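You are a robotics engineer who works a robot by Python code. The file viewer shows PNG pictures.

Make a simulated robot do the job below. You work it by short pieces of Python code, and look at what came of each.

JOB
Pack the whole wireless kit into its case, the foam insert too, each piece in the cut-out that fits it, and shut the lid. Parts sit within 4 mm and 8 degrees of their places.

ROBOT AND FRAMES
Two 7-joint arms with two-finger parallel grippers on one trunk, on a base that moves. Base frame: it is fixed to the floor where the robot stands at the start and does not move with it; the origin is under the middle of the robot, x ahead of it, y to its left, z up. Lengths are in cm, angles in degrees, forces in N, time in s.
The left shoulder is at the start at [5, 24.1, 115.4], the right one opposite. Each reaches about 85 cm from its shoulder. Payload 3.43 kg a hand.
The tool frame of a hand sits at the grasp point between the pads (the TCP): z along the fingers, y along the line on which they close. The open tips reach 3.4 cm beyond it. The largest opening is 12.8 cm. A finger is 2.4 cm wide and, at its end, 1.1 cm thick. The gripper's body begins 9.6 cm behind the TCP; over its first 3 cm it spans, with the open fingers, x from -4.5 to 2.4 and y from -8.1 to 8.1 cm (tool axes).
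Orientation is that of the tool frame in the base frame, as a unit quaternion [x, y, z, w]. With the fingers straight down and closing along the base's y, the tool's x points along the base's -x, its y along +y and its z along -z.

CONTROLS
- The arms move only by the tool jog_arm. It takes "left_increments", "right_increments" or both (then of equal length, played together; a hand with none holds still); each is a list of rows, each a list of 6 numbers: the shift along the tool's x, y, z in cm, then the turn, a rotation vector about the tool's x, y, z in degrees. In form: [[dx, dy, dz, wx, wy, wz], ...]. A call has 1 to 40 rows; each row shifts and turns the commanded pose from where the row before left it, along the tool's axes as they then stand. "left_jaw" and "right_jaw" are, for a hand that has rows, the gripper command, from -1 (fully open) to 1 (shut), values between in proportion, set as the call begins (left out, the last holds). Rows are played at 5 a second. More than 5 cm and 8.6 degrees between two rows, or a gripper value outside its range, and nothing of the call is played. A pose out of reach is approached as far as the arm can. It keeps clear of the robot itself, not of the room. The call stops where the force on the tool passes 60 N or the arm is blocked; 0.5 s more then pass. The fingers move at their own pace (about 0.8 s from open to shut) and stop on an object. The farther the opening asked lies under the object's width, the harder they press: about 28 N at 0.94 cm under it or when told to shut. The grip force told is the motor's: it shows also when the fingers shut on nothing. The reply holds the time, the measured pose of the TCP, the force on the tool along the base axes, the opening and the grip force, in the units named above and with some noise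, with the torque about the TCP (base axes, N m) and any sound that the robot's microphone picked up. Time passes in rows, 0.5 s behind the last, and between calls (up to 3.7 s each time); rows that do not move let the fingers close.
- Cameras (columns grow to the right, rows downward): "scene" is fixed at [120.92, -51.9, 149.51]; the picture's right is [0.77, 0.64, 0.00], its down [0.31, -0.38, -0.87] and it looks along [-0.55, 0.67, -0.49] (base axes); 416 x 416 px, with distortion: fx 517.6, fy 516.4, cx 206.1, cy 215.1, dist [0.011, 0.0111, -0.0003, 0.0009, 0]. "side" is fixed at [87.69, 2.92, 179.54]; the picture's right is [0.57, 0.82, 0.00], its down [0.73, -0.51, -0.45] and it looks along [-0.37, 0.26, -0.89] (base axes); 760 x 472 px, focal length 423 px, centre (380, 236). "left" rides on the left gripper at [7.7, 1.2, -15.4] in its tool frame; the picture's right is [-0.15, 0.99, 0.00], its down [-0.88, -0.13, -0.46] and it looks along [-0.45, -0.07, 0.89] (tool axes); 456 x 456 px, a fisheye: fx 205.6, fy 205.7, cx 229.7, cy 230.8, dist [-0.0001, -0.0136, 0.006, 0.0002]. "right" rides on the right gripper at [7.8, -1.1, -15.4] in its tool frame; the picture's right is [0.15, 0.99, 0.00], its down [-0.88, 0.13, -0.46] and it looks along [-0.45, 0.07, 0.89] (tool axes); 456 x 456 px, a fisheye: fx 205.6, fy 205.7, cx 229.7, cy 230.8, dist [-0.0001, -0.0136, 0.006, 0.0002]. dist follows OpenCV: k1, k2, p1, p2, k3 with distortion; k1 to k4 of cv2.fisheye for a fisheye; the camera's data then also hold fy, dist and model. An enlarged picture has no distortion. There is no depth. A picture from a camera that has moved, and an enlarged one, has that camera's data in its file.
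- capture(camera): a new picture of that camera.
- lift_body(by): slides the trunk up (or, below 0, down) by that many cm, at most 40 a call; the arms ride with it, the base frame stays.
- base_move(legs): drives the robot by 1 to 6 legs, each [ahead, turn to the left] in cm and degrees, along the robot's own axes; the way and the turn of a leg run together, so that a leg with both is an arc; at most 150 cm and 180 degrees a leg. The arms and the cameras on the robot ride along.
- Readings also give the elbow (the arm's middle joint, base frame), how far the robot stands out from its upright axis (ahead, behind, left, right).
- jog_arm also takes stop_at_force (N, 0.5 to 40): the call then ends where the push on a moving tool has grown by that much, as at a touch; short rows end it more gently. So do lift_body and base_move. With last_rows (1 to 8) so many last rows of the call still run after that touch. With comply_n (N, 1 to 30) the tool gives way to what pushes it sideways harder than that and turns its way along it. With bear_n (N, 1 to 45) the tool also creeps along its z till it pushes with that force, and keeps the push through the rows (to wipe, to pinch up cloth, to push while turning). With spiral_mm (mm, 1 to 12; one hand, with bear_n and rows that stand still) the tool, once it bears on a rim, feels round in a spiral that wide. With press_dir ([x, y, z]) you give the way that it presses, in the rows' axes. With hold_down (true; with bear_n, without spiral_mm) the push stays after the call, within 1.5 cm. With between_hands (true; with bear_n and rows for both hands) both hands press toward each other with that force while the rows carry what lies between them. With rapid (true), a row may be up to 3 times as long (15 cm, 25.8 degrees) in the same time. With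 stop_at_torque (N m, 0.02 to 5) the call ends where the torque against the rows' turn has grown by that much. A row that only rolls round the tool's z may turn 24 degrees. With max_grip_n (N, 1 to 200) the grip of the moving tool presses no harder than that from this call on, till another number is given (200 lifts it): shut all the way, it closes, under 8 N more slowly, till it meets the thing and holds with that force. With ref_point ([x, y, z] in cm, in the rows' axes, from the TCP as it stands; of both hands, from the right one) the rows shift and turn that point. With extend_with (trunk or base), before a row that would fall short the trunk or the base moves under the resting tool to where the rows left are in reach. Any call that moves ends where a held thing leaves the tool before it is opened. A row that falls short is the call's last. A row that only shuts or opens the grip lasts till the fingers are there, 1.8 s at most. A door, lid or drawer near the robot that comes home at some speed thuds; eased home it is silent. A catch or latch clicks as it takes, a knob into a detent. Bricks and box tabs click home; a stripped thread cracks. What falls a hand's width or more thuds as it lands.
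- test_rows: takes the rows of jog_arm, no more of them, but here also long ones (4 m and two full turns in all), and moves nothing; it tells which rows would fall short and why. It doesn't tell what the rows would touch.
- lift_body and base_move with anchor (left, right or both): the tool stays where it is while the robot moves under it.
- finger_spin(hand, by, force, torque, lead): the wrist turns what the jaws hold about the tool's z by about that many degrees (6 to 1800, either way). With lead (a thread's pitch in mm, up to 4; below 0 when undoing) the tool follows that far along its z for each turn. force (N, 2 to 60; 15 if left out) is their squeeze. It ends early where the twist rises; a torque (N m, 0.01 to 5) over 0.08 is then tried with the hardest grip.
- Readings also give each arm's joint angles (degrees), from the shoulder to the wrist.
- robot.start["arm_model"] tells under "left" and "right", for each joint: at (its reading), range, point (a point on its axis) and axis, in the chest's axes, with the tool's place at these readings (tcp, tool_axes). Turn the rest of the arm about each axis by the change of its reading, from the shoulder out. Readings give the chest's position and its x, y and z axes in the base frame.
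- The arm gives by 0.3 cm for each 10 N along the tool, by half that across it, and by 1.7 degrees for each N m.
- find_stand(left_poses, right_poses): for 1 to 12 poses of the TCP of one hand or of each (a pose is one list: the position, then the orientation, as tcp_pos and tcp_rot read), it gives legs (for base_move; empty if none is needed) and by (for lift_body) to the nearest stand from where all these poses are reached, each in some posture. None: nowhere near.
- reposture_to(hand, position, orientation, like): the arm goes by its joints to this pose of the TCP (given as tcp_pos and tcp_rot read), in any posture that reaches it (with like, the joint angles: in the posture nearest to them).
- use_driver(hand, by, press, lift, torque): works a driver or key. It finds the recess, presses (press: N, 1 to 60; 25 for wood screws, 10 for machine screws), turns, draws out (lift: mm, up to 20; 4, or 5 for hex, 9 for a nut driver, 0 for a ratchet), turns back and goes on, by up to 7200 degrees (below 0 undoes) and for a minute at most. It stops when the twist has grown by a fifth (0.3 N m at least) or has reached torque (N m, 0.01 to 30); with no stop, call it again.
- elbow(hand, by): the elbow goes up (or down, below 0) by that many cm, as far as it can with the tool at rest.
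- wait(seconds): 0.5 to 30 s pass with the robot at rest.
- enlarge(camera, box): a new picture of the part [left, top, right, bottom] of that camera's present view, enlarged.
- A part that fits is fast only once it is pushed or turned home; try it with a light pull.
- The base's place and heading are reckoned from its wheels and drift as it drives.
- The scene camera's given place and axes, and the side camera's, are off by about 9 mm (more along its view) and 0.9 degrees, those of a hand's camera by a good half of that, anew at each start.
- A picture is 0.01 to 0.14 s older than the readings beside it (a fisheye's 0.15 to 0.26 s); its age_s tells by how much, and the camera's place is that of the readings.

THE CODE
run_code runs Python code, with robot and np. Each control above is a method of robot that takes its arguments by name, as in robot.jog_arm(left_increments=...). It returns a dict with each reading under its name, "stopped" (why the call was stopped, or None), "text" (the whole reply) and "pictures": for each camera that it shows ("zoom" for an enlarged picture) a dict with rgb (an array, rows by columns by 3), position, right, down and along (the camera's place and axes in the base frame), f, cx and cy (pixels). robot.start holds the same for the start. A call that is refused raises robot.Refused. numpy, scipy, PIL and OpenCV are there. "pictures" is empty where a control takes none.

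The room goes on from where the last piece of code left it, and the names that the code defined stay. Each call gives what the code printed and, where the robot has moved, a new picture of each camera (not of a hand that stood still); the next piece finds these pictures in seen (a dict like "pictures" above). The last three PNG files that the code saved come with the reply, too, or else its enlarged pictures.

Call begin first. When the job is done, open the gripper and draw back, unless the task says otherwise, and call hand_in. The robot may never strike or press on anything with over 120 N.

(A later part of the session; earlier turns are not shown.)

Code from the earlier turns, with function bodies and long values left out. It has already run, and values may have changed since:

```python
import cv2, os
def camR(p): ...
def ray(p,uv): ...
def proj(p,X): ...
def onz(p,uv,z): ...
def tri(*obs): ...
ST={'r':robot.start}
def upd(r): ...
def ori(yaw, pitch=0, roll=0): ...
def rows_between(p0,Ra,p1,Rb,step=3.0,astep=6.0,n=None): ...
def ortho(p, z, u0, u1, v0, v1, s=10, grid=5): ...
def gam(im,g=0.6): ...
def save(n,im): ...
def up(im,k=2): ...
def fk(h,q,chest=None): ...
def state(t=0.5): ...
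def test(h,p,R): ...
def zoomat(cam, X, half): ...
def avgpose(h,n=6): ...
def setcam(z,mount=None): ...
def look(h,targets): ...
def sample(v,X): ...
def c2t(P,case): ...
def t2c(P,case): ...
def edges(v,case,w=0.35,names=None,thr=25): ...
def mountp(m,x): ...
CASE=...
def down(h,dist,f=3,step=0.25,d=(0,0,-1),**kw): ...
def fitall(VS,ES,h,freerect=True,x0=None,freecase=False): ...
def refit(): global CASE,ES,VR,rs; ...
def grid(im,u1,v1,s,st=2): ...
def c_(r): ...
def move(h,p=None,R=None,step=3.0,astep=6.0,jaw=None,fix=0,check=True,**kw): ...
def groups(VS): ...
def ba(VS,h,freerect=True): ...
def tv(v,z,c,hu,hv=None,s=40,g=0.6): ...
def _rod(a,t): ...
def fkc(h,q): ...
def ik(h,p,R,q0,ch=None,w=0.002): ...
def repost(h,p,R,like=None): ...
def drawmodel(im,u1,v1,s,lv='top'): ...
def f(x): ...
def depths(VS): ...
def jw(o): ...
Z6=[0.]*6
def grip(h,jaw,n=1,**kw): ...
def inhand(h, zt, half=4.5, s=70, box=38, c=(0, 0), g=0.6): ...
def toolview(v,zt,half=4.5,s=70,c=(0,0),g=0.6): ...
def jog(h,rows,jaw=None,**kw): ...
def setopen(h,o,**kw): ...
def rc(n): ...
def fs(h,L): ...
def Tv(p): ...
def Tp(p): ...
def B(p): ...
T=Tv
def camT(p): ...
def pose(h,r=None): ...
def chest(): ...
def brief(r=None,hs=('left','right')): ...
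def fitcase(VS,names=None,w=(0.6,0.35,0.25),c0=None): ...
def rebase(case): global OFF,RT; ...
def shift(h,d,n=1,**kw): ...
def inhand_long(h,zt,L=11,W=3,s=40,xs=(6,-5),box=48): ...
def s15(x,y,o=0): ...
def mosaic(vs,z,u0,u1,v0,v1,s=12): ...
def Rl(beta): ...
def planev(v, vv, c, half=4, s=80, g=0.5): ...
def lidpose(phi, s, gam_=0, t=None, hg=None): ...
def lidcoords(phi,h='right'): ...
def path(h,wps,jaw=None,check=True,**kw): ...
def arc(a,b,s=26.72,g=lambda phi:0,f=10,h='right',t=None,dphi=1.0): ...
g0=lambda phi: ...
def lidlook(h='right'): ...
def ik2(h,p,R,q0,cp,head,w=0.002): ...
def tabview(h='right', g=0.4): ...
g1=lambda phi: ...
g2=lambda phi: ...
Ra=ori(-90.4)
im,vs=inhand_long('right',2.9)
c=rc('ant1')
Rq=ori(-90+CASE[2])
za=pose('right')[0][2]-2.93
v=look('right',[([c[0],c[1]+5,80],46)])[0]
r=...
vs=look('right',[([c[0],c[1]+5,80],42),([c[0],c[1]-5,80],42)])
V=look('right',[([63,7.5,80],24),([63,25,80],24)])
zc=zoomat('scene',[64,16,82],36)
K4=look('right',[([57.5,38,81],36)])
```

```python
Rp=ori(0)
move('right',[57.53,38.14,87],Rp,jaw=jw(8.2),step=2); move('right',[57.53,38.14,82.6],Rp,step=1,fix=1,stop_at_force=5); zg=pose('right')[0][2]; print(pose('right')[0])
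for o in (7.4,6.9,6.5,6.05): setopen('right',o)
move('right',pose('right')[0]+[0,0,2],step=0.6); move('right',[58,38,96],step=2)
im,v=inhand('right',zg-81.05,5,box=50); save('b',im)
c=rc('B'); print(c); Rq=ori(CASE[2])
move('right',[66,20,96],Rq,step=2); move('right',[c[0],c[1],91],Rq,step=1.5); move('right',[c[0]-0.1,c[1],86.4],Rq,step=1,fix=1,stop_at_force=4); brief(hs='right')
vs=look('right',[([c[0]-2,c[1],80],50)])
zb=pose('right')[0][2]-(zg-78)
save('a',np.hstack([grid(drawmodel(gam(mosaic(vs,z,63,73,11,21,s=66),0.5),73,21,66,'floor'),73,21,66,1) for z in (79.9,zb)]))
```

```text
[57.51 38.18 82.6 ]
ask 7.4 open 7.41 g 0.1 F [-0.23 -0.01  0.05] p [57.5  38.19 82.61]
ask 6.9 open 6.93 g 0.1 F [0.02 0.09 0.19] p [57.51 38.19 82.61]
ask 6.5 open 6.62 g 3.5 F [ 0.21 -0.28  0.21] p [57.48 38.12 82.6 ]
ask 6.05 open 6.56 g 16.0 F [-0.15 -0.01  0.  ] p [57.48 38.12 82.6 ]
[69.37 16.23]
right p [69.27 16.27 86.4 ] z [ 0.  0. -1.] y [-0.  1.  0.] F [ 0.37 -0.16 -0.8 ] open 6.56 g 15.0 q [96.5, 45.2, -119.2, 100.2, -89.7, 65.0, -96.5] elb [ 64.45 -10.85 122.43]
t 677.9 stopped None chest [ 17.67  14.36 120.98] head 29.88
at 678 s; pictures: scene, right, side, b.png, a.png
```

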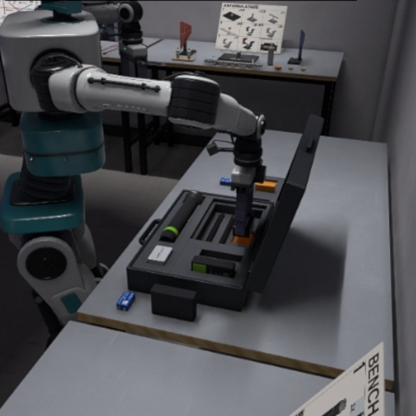

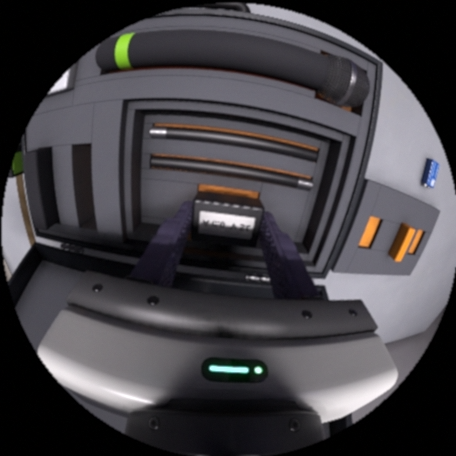

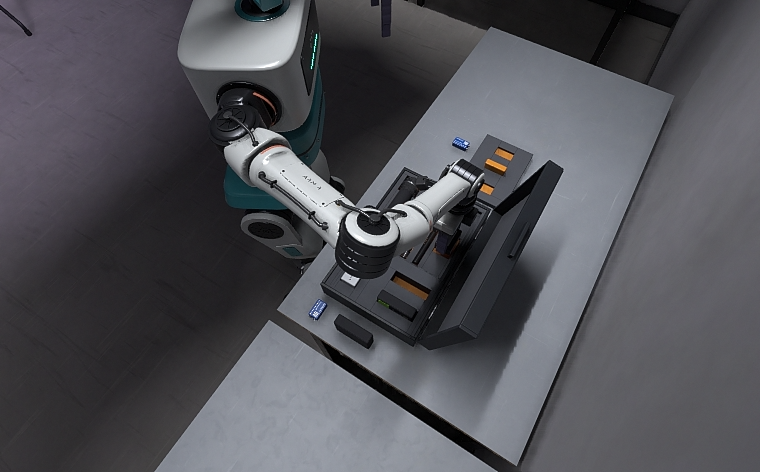

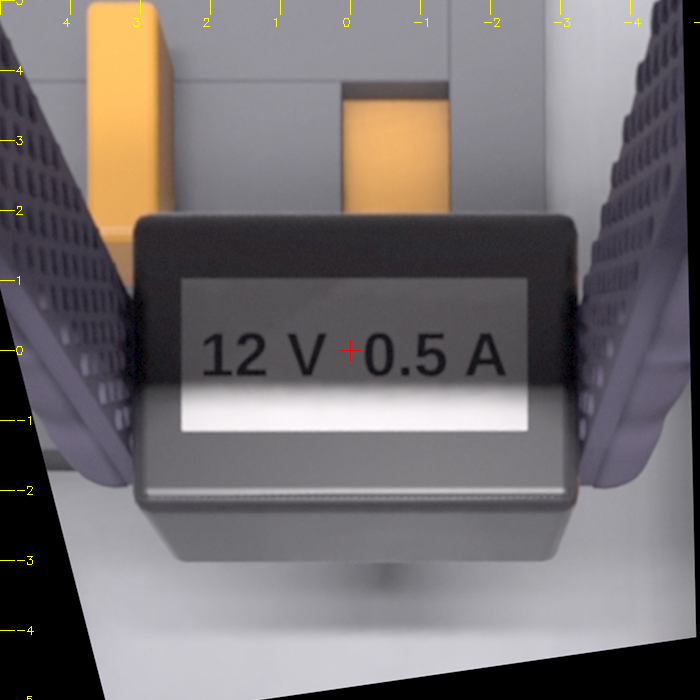

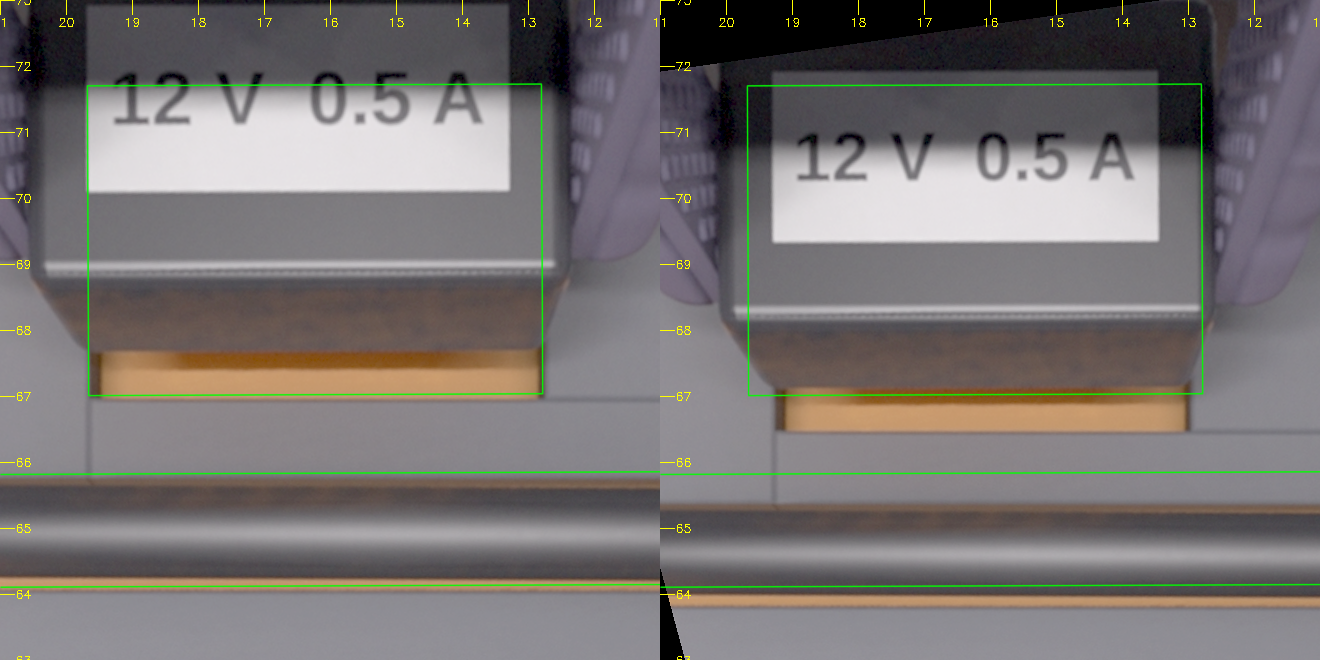

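```python
shift('right',[0.11,0,0])
r=down('right',3.4,f=3,step=0.15); brief(hs='right')
if pose('right')[0][2]<84.0:
    shift('right',[0,0,0.06]); setopen('right',7.4)
    move('right',pose('right')[0]+[0,0,3],step=0.8,stop_at_force=6); move('right',[69,16,96],step=2); move('right',[68,10,97],ori(-90),jaw=jw(9))
vs=look('right',[([c[0],c[1],81],40)])
save('a',np.hstack([grid(drawmodel(gam(mosaic(vs,z,63,74,11,21,s=66),0.5),74,21,66,'floor'),74,21,66,1) for z in (79.9,82.1)]))
```

```text
right p [69.41 16.13 83.77] z [ 0. -0. -1.] y [-0.  1. -0.] F [ 0.71  0.12 -0.3 ] open 6.56 g 15.7 q [93.1, 44.1, -119.8, 97.9, -91.6, 62.3, -96.6] elb [ 64.55  -9.94 121.44]
t 683.1 stopped stopped in row 19 (right hand): the force on the tool changed by as much as was asked; the commanded pose now lies on the row's line, as far along as the tool got chest [ 17.66  14.37 120.98] head 29.88
ask 7.4 open 7.36 g 0.1 F [-0.02 -0.12 -0.42] p [69.39 16.27 83.81]
at 692 s; pictures: scene, right, side, a.png
```

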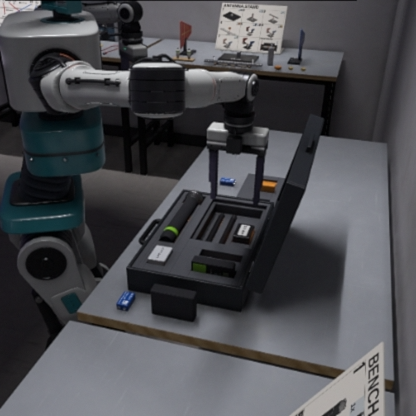

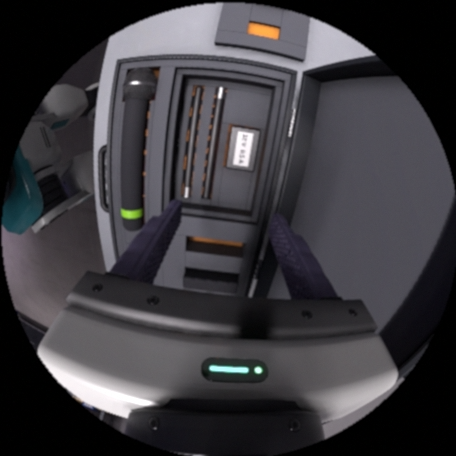

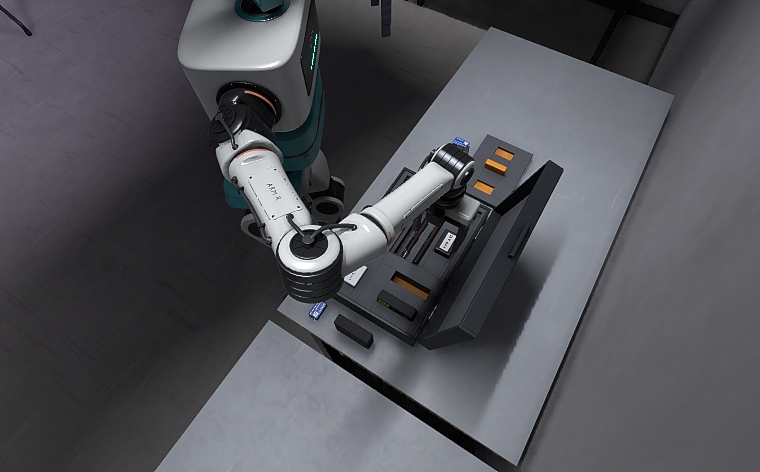

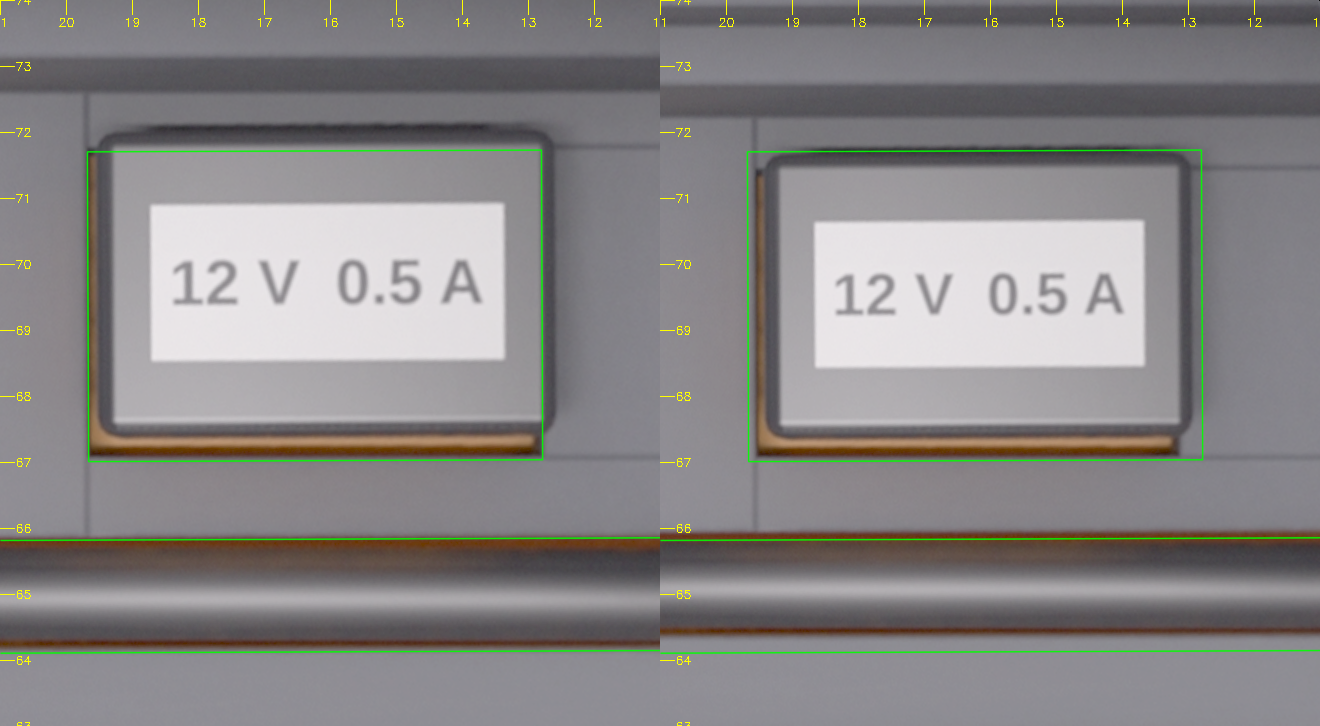

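```python
move('right',[66,-4,98],ori(-30),jaw=jw(6)); move('right',[64,-15,96],ori(0)); brief(hs='right')
v=look('right',[([62,-15.5,84.2],50)])[0]; save('a',tv(v,84.25,(62,-15.5),6,s=60))
```

```text
right p [ 63.92 -14.88  96.1 ] z [-0.01 -0.   -1.  ] y [ 0.  1. -0.] F [ 0.78  0.53 -0.2 ] open 5.98 g 0.0 q [118.7, 113.0, -113.2, 124.4, -96.8, 99.1, -136.7] elb [ 41.06 -33.61 115.41]
t 695.9 stopped None chest [ 17.55  14.4  120.92] head 29.88
at 696 s; pictures: scene, right, side, a.png
```

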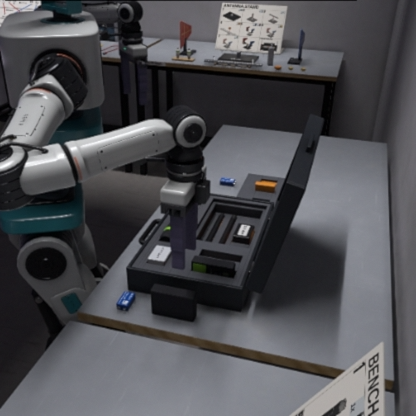

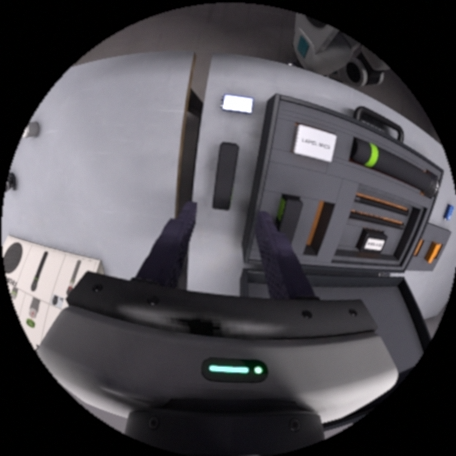

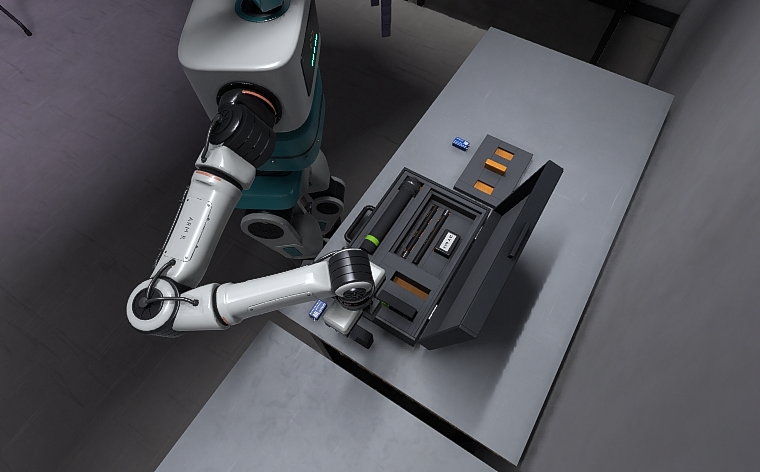

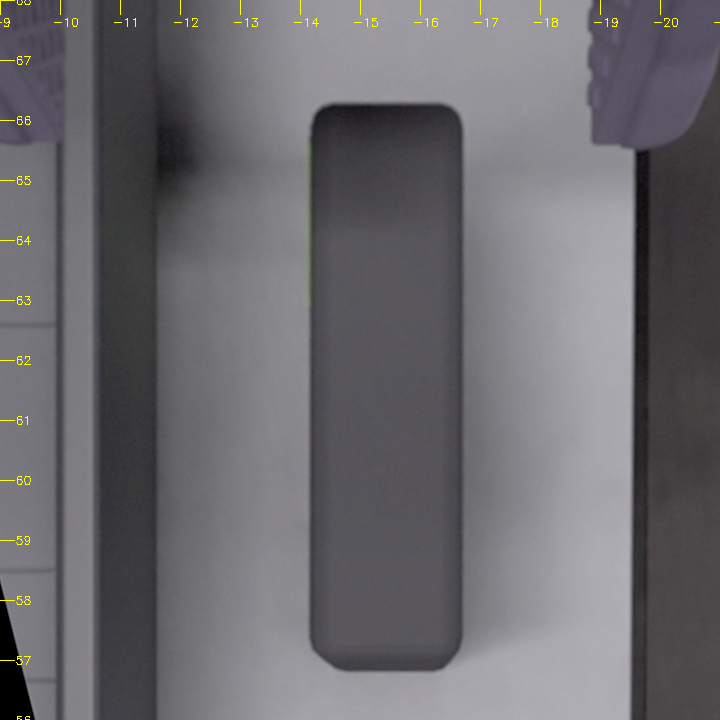

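```python
Rb=ori(0)
move('right',[61.65,-15.44,90],Rb,jaw=jw(4.6)); move('right',[61.65,-15.44,85.5],Rb,step=1.2,fix=1,stop_at_force=5); zg=pose('right')[0][2]; print(pose('right')[0])
for o in (3.6,2.9,2.5,2.0): setopen('right',o)
move('right',pose('right')[0]+[0,0,2],step=0.6); move('right',[62,-15.4,96.5],step=2)
im,v=inhand('right',zg-84.25,6,s=60,box=62); save('b',im)
c=rc('bp1'); print(c)
move('right',[c[0],c[1],96.5],ori(CASE[2]),step=2); move('right',[c[0],c[1],92.2],ori(CASE[2]),step=1,fix=1); brief(hs='right')
vs=look('right',[([c[0]-3,c[1],84],50)]); 
zb=pose('right')[0][2]-(zg-78)
save('a',np.hstack([grid(drawmodel(gam(mosaic(vs,z,60,72,-6,6,s=55),0.55),72,6,55),72,6,55,1) for z in (83.9,zb)]))
```

```text
[ 61.64 -15.37  85.24]
ask 3.6 open 3.53 g 0.1 F [-0.12  0.14  0.01] p [ 61.64 -15.37  85.25]
ask 2.9 open 2.97 g 0.0 F [-0.03 -0.12  0.03] p [ 61.64 -15.37  85.24]
ask 2.5 open 2.58 g 3.2 F [-0.03  0.01 -0.14] p [ 61.63 -15.38  85.25]
ask 2.0 open 2.54 g 15.5 F [-0.06  0.06 -0.12] p [ 61.63 -15.38  85.25]
[67.52  0.45]
right p [67.5   0.34 92.32] z [ 0.  0. -1.] y [-0.01  1.    0.  ] F [ 0.33 -0.25 -0.7 ] open 2.54 g 16.1 q [104.1, 79.5, -116.4, 119.6, -94.0, 77.6, -110.8] elb [ 55.33 -26.5  122.39]
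t 712.0 stopped None chest [ 17.74  14.5  121.36] head 29.88
at 712 s; pictures: scene, right, side, b.png, a.png
```

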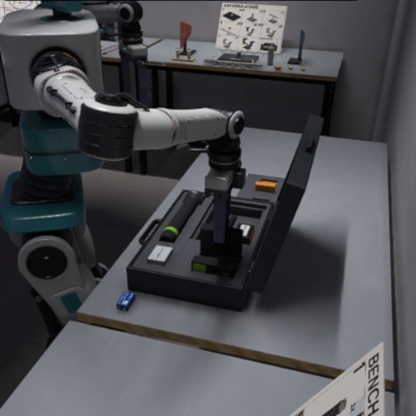

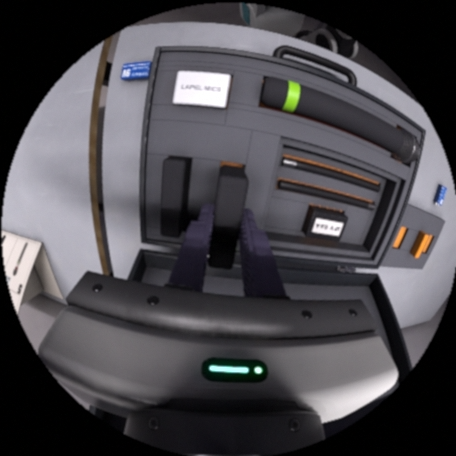

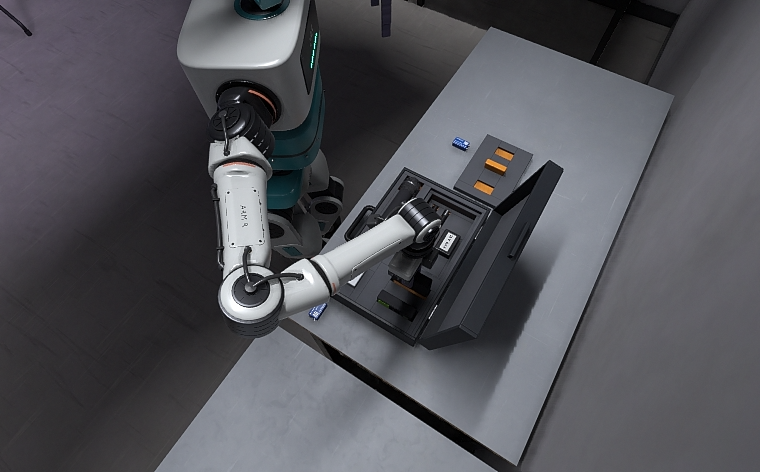

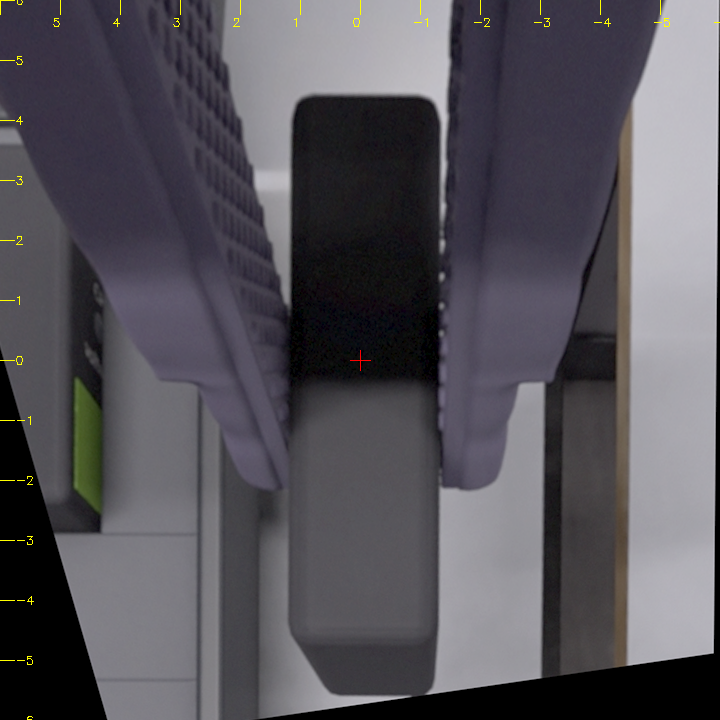

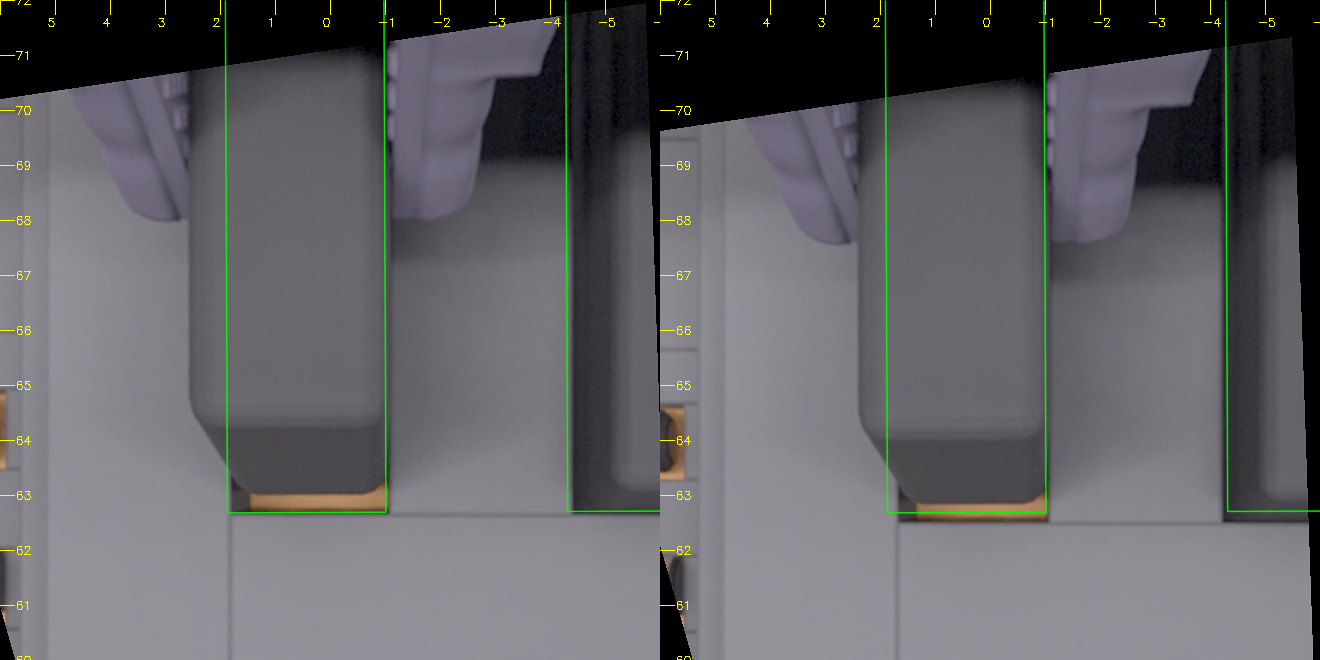

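```python
shift('right',[0.0,0.08,0])
r=down('right',5.4,f=3,step=0.18); brief(hs='right')
if pose('right')[0][2]<87.8:
    shift('right',[0,0,0.06])
    setopen('right',3.4); move('right',pose('right')[0]+[0,0,3],step=1); move('right',[67,-2,98],step=2,jaw=jw(9))
    v=look('right',[([67.5,-2.7,85],48)])[0]
    save('b',np.hstack([grid(drawmodel(gam(mosaic([v],z,61,74,-9,4,s=50),0.55),74,4,50),74,4,50,1) for z in (83.9,86.35)]))
    move('right',[62,8,99],ori(0))
    r=upd(robot.base_move(legs=[[5,0],[0,3]])); brief(hs='right')
    move('right',[68,30,98],ori(0),jaw=-1); move('right',[71,44,96],ori(0)); brief(hs='right')
    K7=look('right',[([69.8,50,79.5],56),([69.8,39,79.5],56)])
    save('a',grid(gam(mosaic(K7,79.58,60,79,31,57,s=40),0.6),79,57,40,1))
```

```text
right p [67.49  0.55 87.64] z [-0.  0. -1.] y [-0.01  1.    0.  ] F [-0.65 -0.48  0.7 ] open 2.54 g 16.1 q [97.5, 76.9, -118.7, 116.8, -98.4, 70.0, -109.7] elb [ 56.31 -25.45 121.65]
t 719.2 stopped stopped in row 30 (right hand): the force on the tool changed by as much as was asked; the commanded pose now lies on the row's line, as far along as the tool got chest [ 17.73  14.51 121.35] head 29.88
ask 3.4 open 3.47 g 0.1 F [-0.24 -0.02 -0.25] p [67.5   0.49 87.52]
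right p [66.69 12.97 99.01] z [-0. -0. -1.] y [-0.05  1.   -0.  ] F [ 0.43 -0.52 -0.8 ] open 9.03 g 0.0 q [109.7, 67.3, -109.0, 127.1, -84.4, 85.1, -91.8] elb [ 65.22 -17.16 125.01]
t 726.5 stopped None chest [ 22.    16.83 121.09] head 32.88
right p [71.13 44.15 95.9 ] z [ 0.  0. -1.] y [0. 1. 0.] F [ 0.68 -0.19  0.2 ] open 12.8 g 0.0 q [94.5, 7.0, -102.6, 59.9, -80.0, 81.9, -95.4] elb [ 66.16  14.62 123.33]
t 729.7 stopped None chest [ 21.88  16.94 121.39] head 32.88
at 730 s; pictures: scene, right, left, side, b.png, a.png
```

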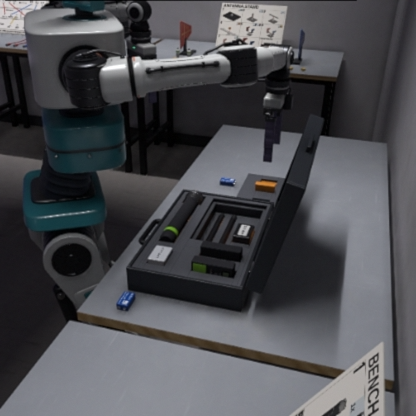

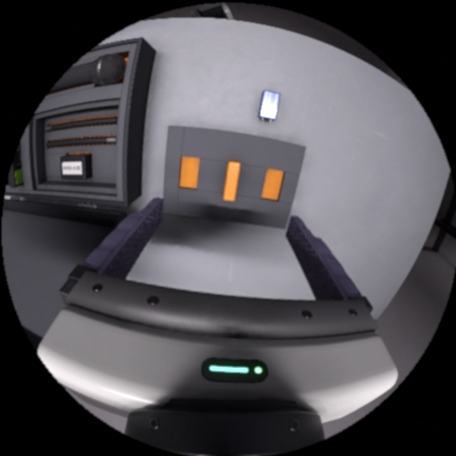

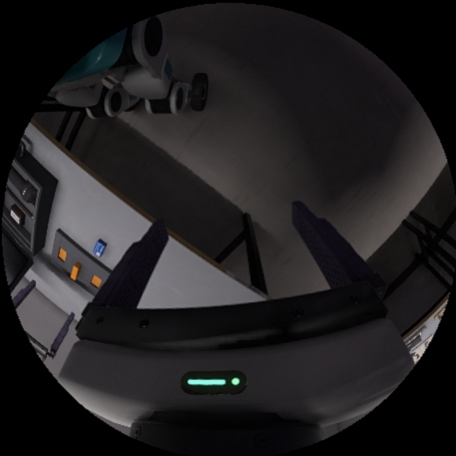

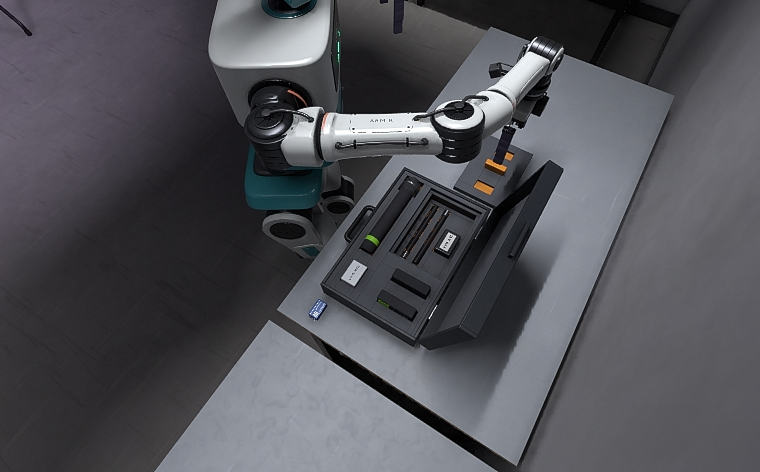

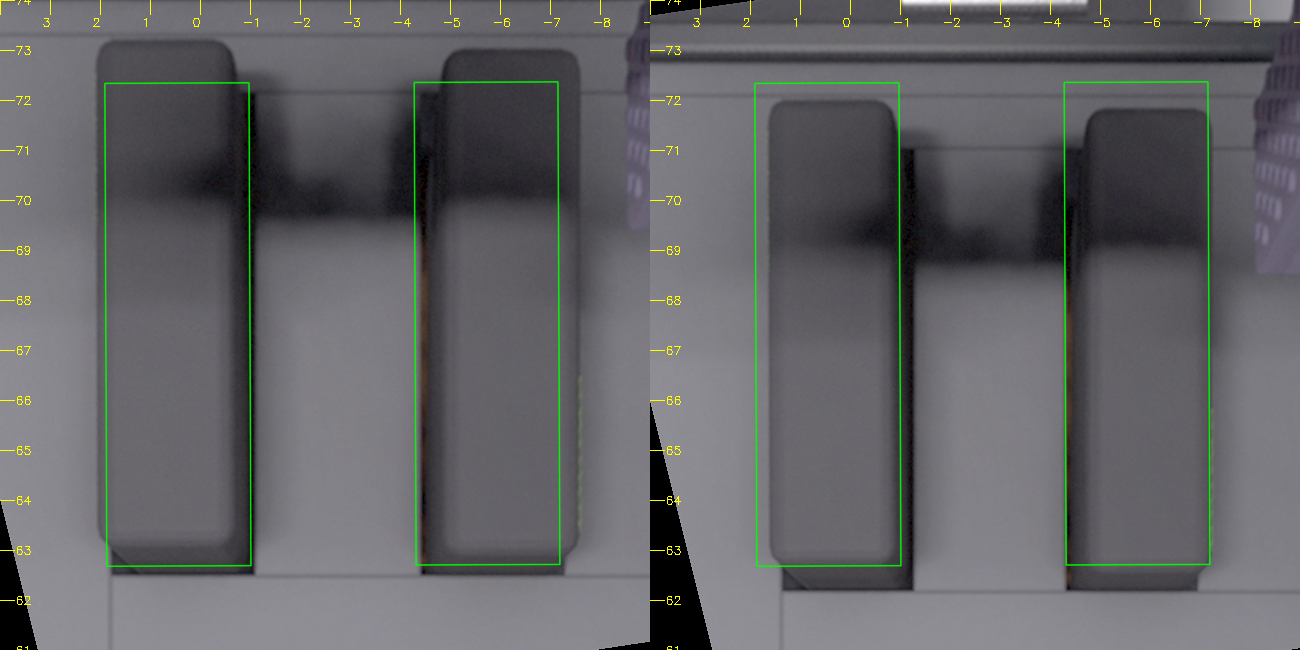

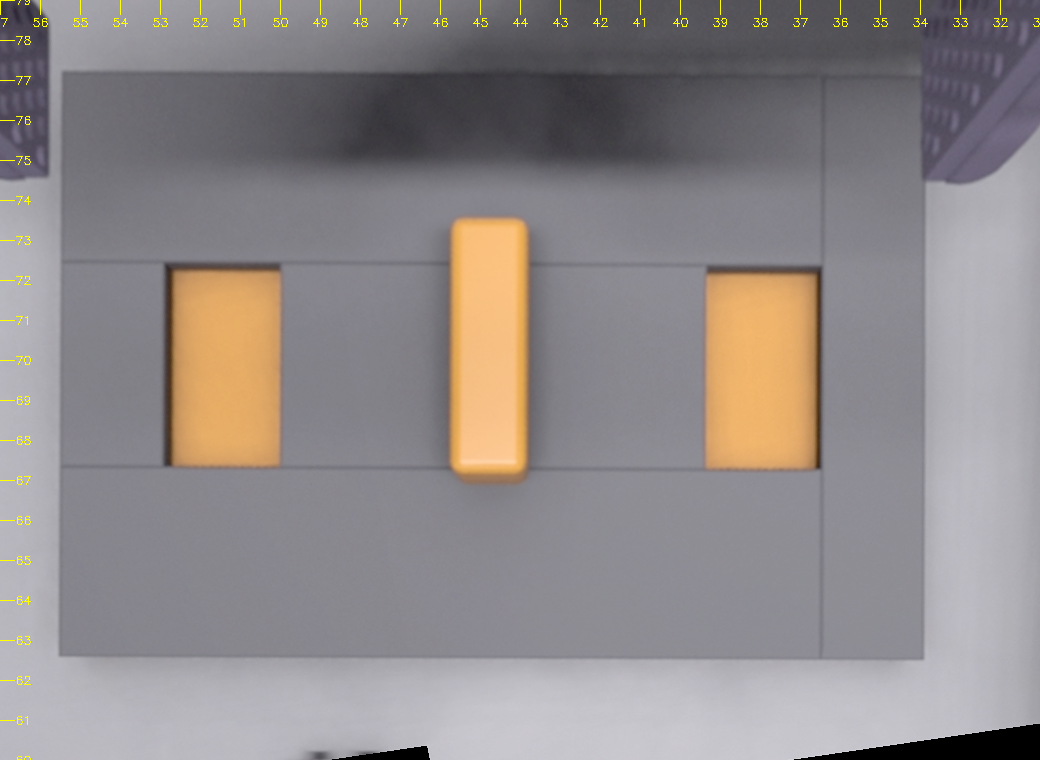

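```python
move('right',[67,32,99],ori(0)); move('right',[69,16.2,98],ori(0)); brief(hs='right')
vs=look('right',[([66,9.5,83],56),([66,23,83],56)])
save('a',grid(gam(mosaic(vs,83.9,57,75,3,29,s=48),0.55),75,29,48,1))
```

```text
right p [68.97 16.15 98.03] z [-0. -0. -1.] y [-0.  1. -0.] F [0.21 0.23 0.5 ] open 12.8 g 0.0 q [106.3, 60.3, -108.0, 119.4, -84.7, 83.0, -89.7] elb [ 67.32 -13.1  124.99]
t 733.4 stopped None chest [ 21.92  16.92 121.08] head 32.88
at 734 s; pictures: scene, right, side, a.png
```

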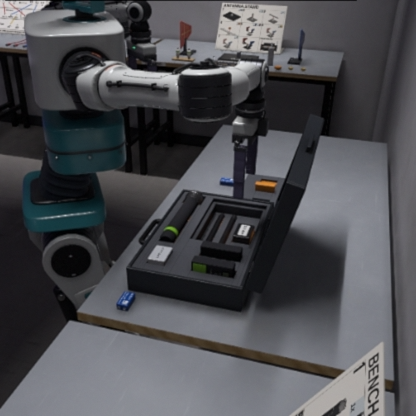

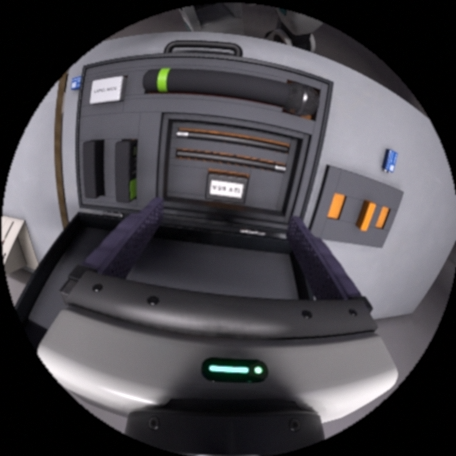

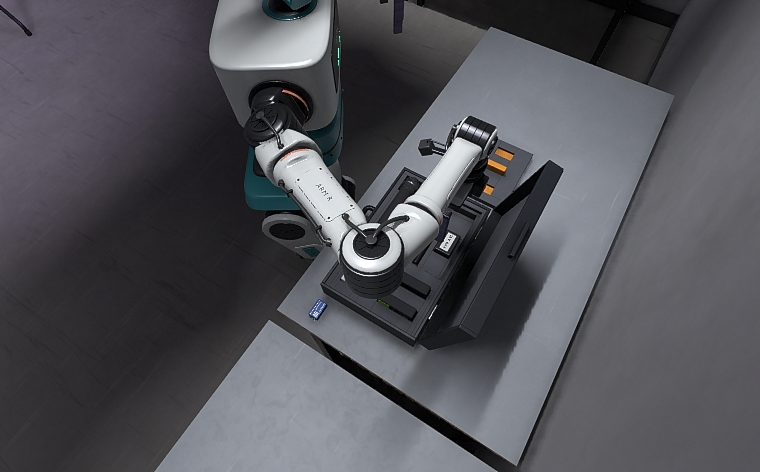

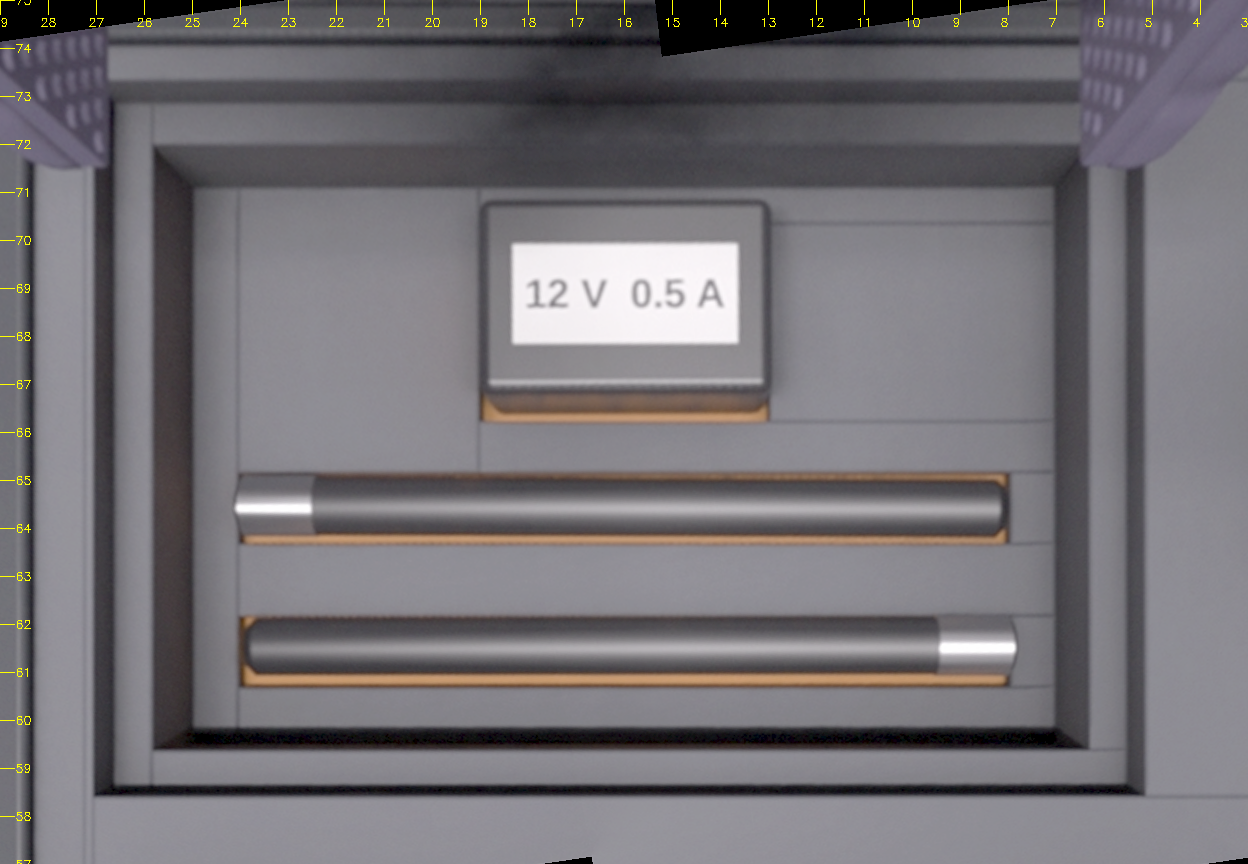

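```python
Rp=ori(-0.27)
move('right',[66,32,98],ori(0),jaw=jw(4.0)); move('right',[69.87,44.69,92],Rp,step=2); move('right',[69.87,44.69,83.3],Rp,step=1,fix=1,stop_at_force=5); zg=pose('right')[0][2]; print(pose('right')[0])
for o in (2.8,2.2,1.8,1.15): setopen('right',o)
move('right',pose('right')[0]+[0,0,2],step=0.5); move('right',[66,43,94.5],step=1.5)
move('right',[65.9,16.1,94.5],ori(0),step=1.5); move('right',[65.89,16.09,90.3],ori(0),step=0.8,fix=1,stop_at_force=4); brief(hs='right')
P,R=pose('right'); zt=P[2]-(zg-79.58); print(zt)
vs=look('right',[([60,8,84],46),([60,24,84],46),([68,6,84],40),([68,26,84],40)])
save('a',grid(gam(mosaic(vs,zt,57,75,3,29,s=48),0.55),75,29,48,1))
save('b',grid(gam(mosaic(vs,83.9,56,66,3,29,s=48),0.55),66,29,48,1))
```

```text
[69.96 44.64 83.09]
ask 2.8 open 2.84 g 0.0 F [-0.09 -0.07 -0.12] p [70.06 44.7  83.35]
ask 2.2 open 2.26 g 0.0 F [ 0.12 -0.07 -0.07] p [70.06 44.69 83.35]
ask 1.8 open 1.84 g 0.1 F [-0.25  0.23 -0.03] p [70.06 44.69 83.35]
ask 1.15 open 1.72 g 16.9 F [-0.19 -0.07 -0.09] p [70.06 44.69 83.34]
right p [65.95 16.16 90.17] z [ 0.  0. -1.] y [-0.  1.  0.] F [-0.04 -0.09 -0.4 ] open 1.72 g 16.1 q [99.4, 58.7, -116.1, 124.0, -96.2, 72.2, -81.9] elb [ 67.89 -12.59 123.17]
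t 756.5 stopped None chest [ 21.95  16.89 121.05] head 32.88
86.66
at 757 s; pictures: scene, right, side, a.png, b.png
```

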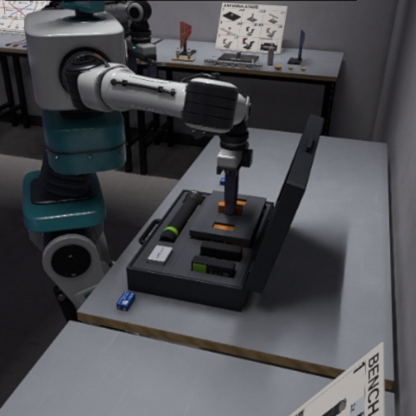

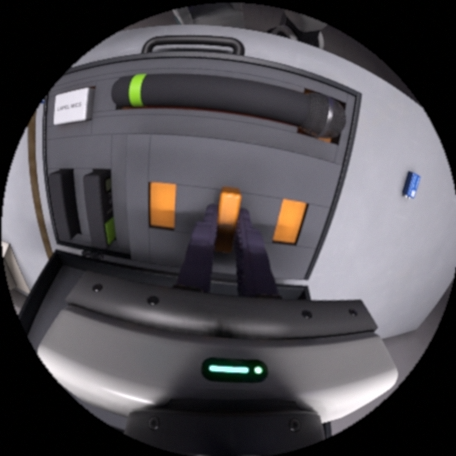

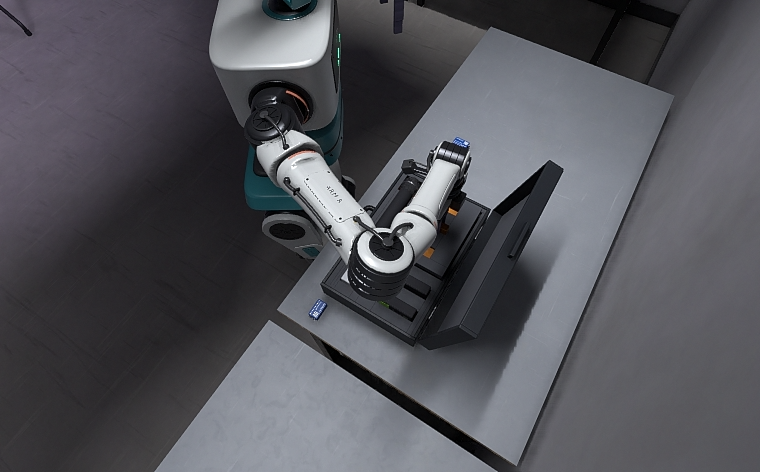

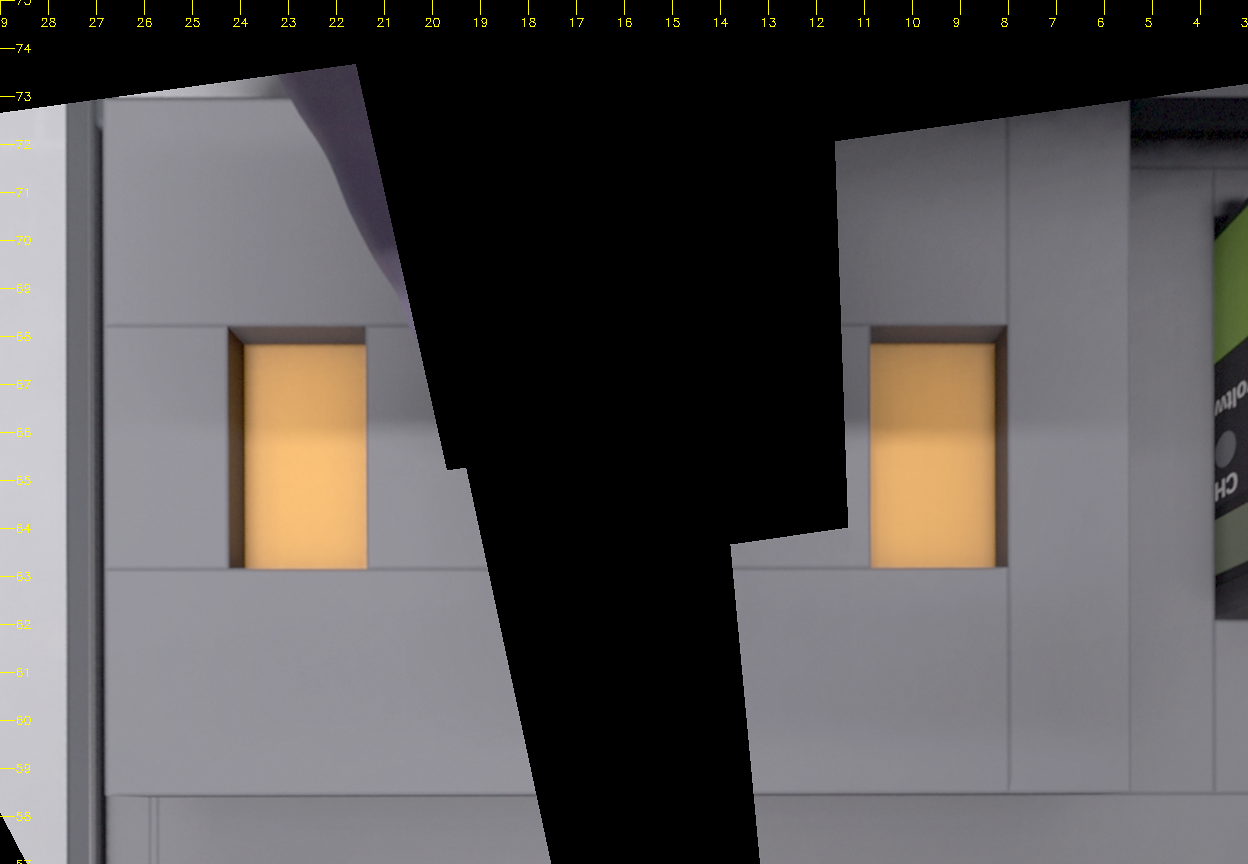

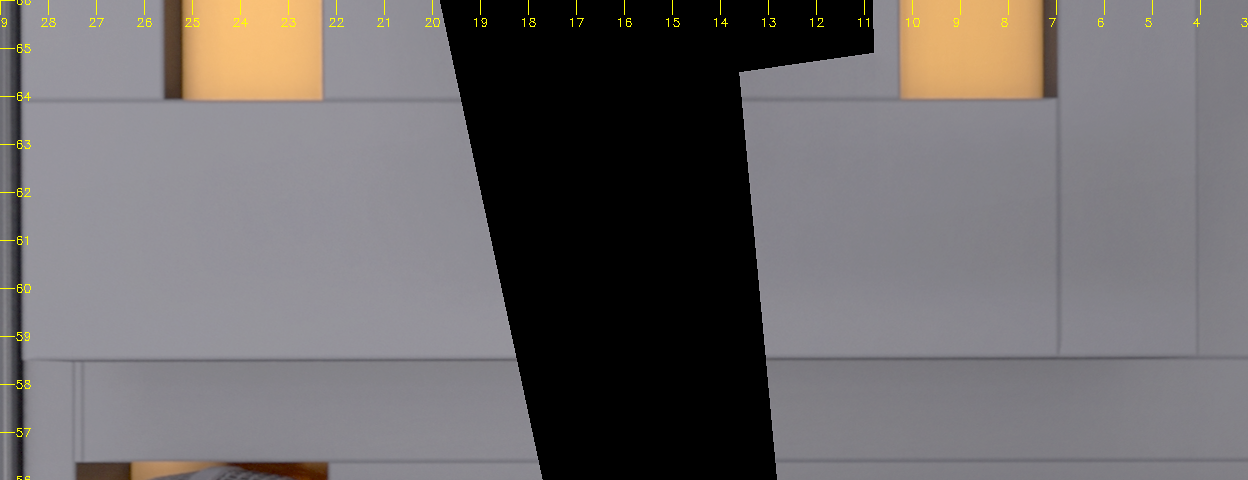

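```python
shift('right',[0.2,0.14,-0.6],n=2); brief(hs='right')
P,R=pose('right'); zt=P[2]-3.76; print(zt)
vs=look('right',[([58.5,6,84],30),([58.5,26.5,84],30),([64,3,84],26)])
def pair(v,c): return np.hstack([tv(v,z,c,3,s=100,g=0.5) for z in (zt,83.9)])
save('a',np.vstack([pair(vs[1],(58,26.5)),pair(vs[0],(59,5))]))
```

```text
right p [66.14 16.16 89.54] z [ 0.  0. -1.] y [-0.  1.  0.] F [-0.52 -0.43 -1.3 ] open 1.72 g 16.4 q [98.6, 58.2, -116.4, 123.2, -96.9, 71.5, -82.0] elb [ 67.93 -12.29 122.94]
t 757.6 stopped None chest [ 21.96  16.89 121.05] head 32.88
85.78
at 758 s; pictures: scene, right, side, a.png
```

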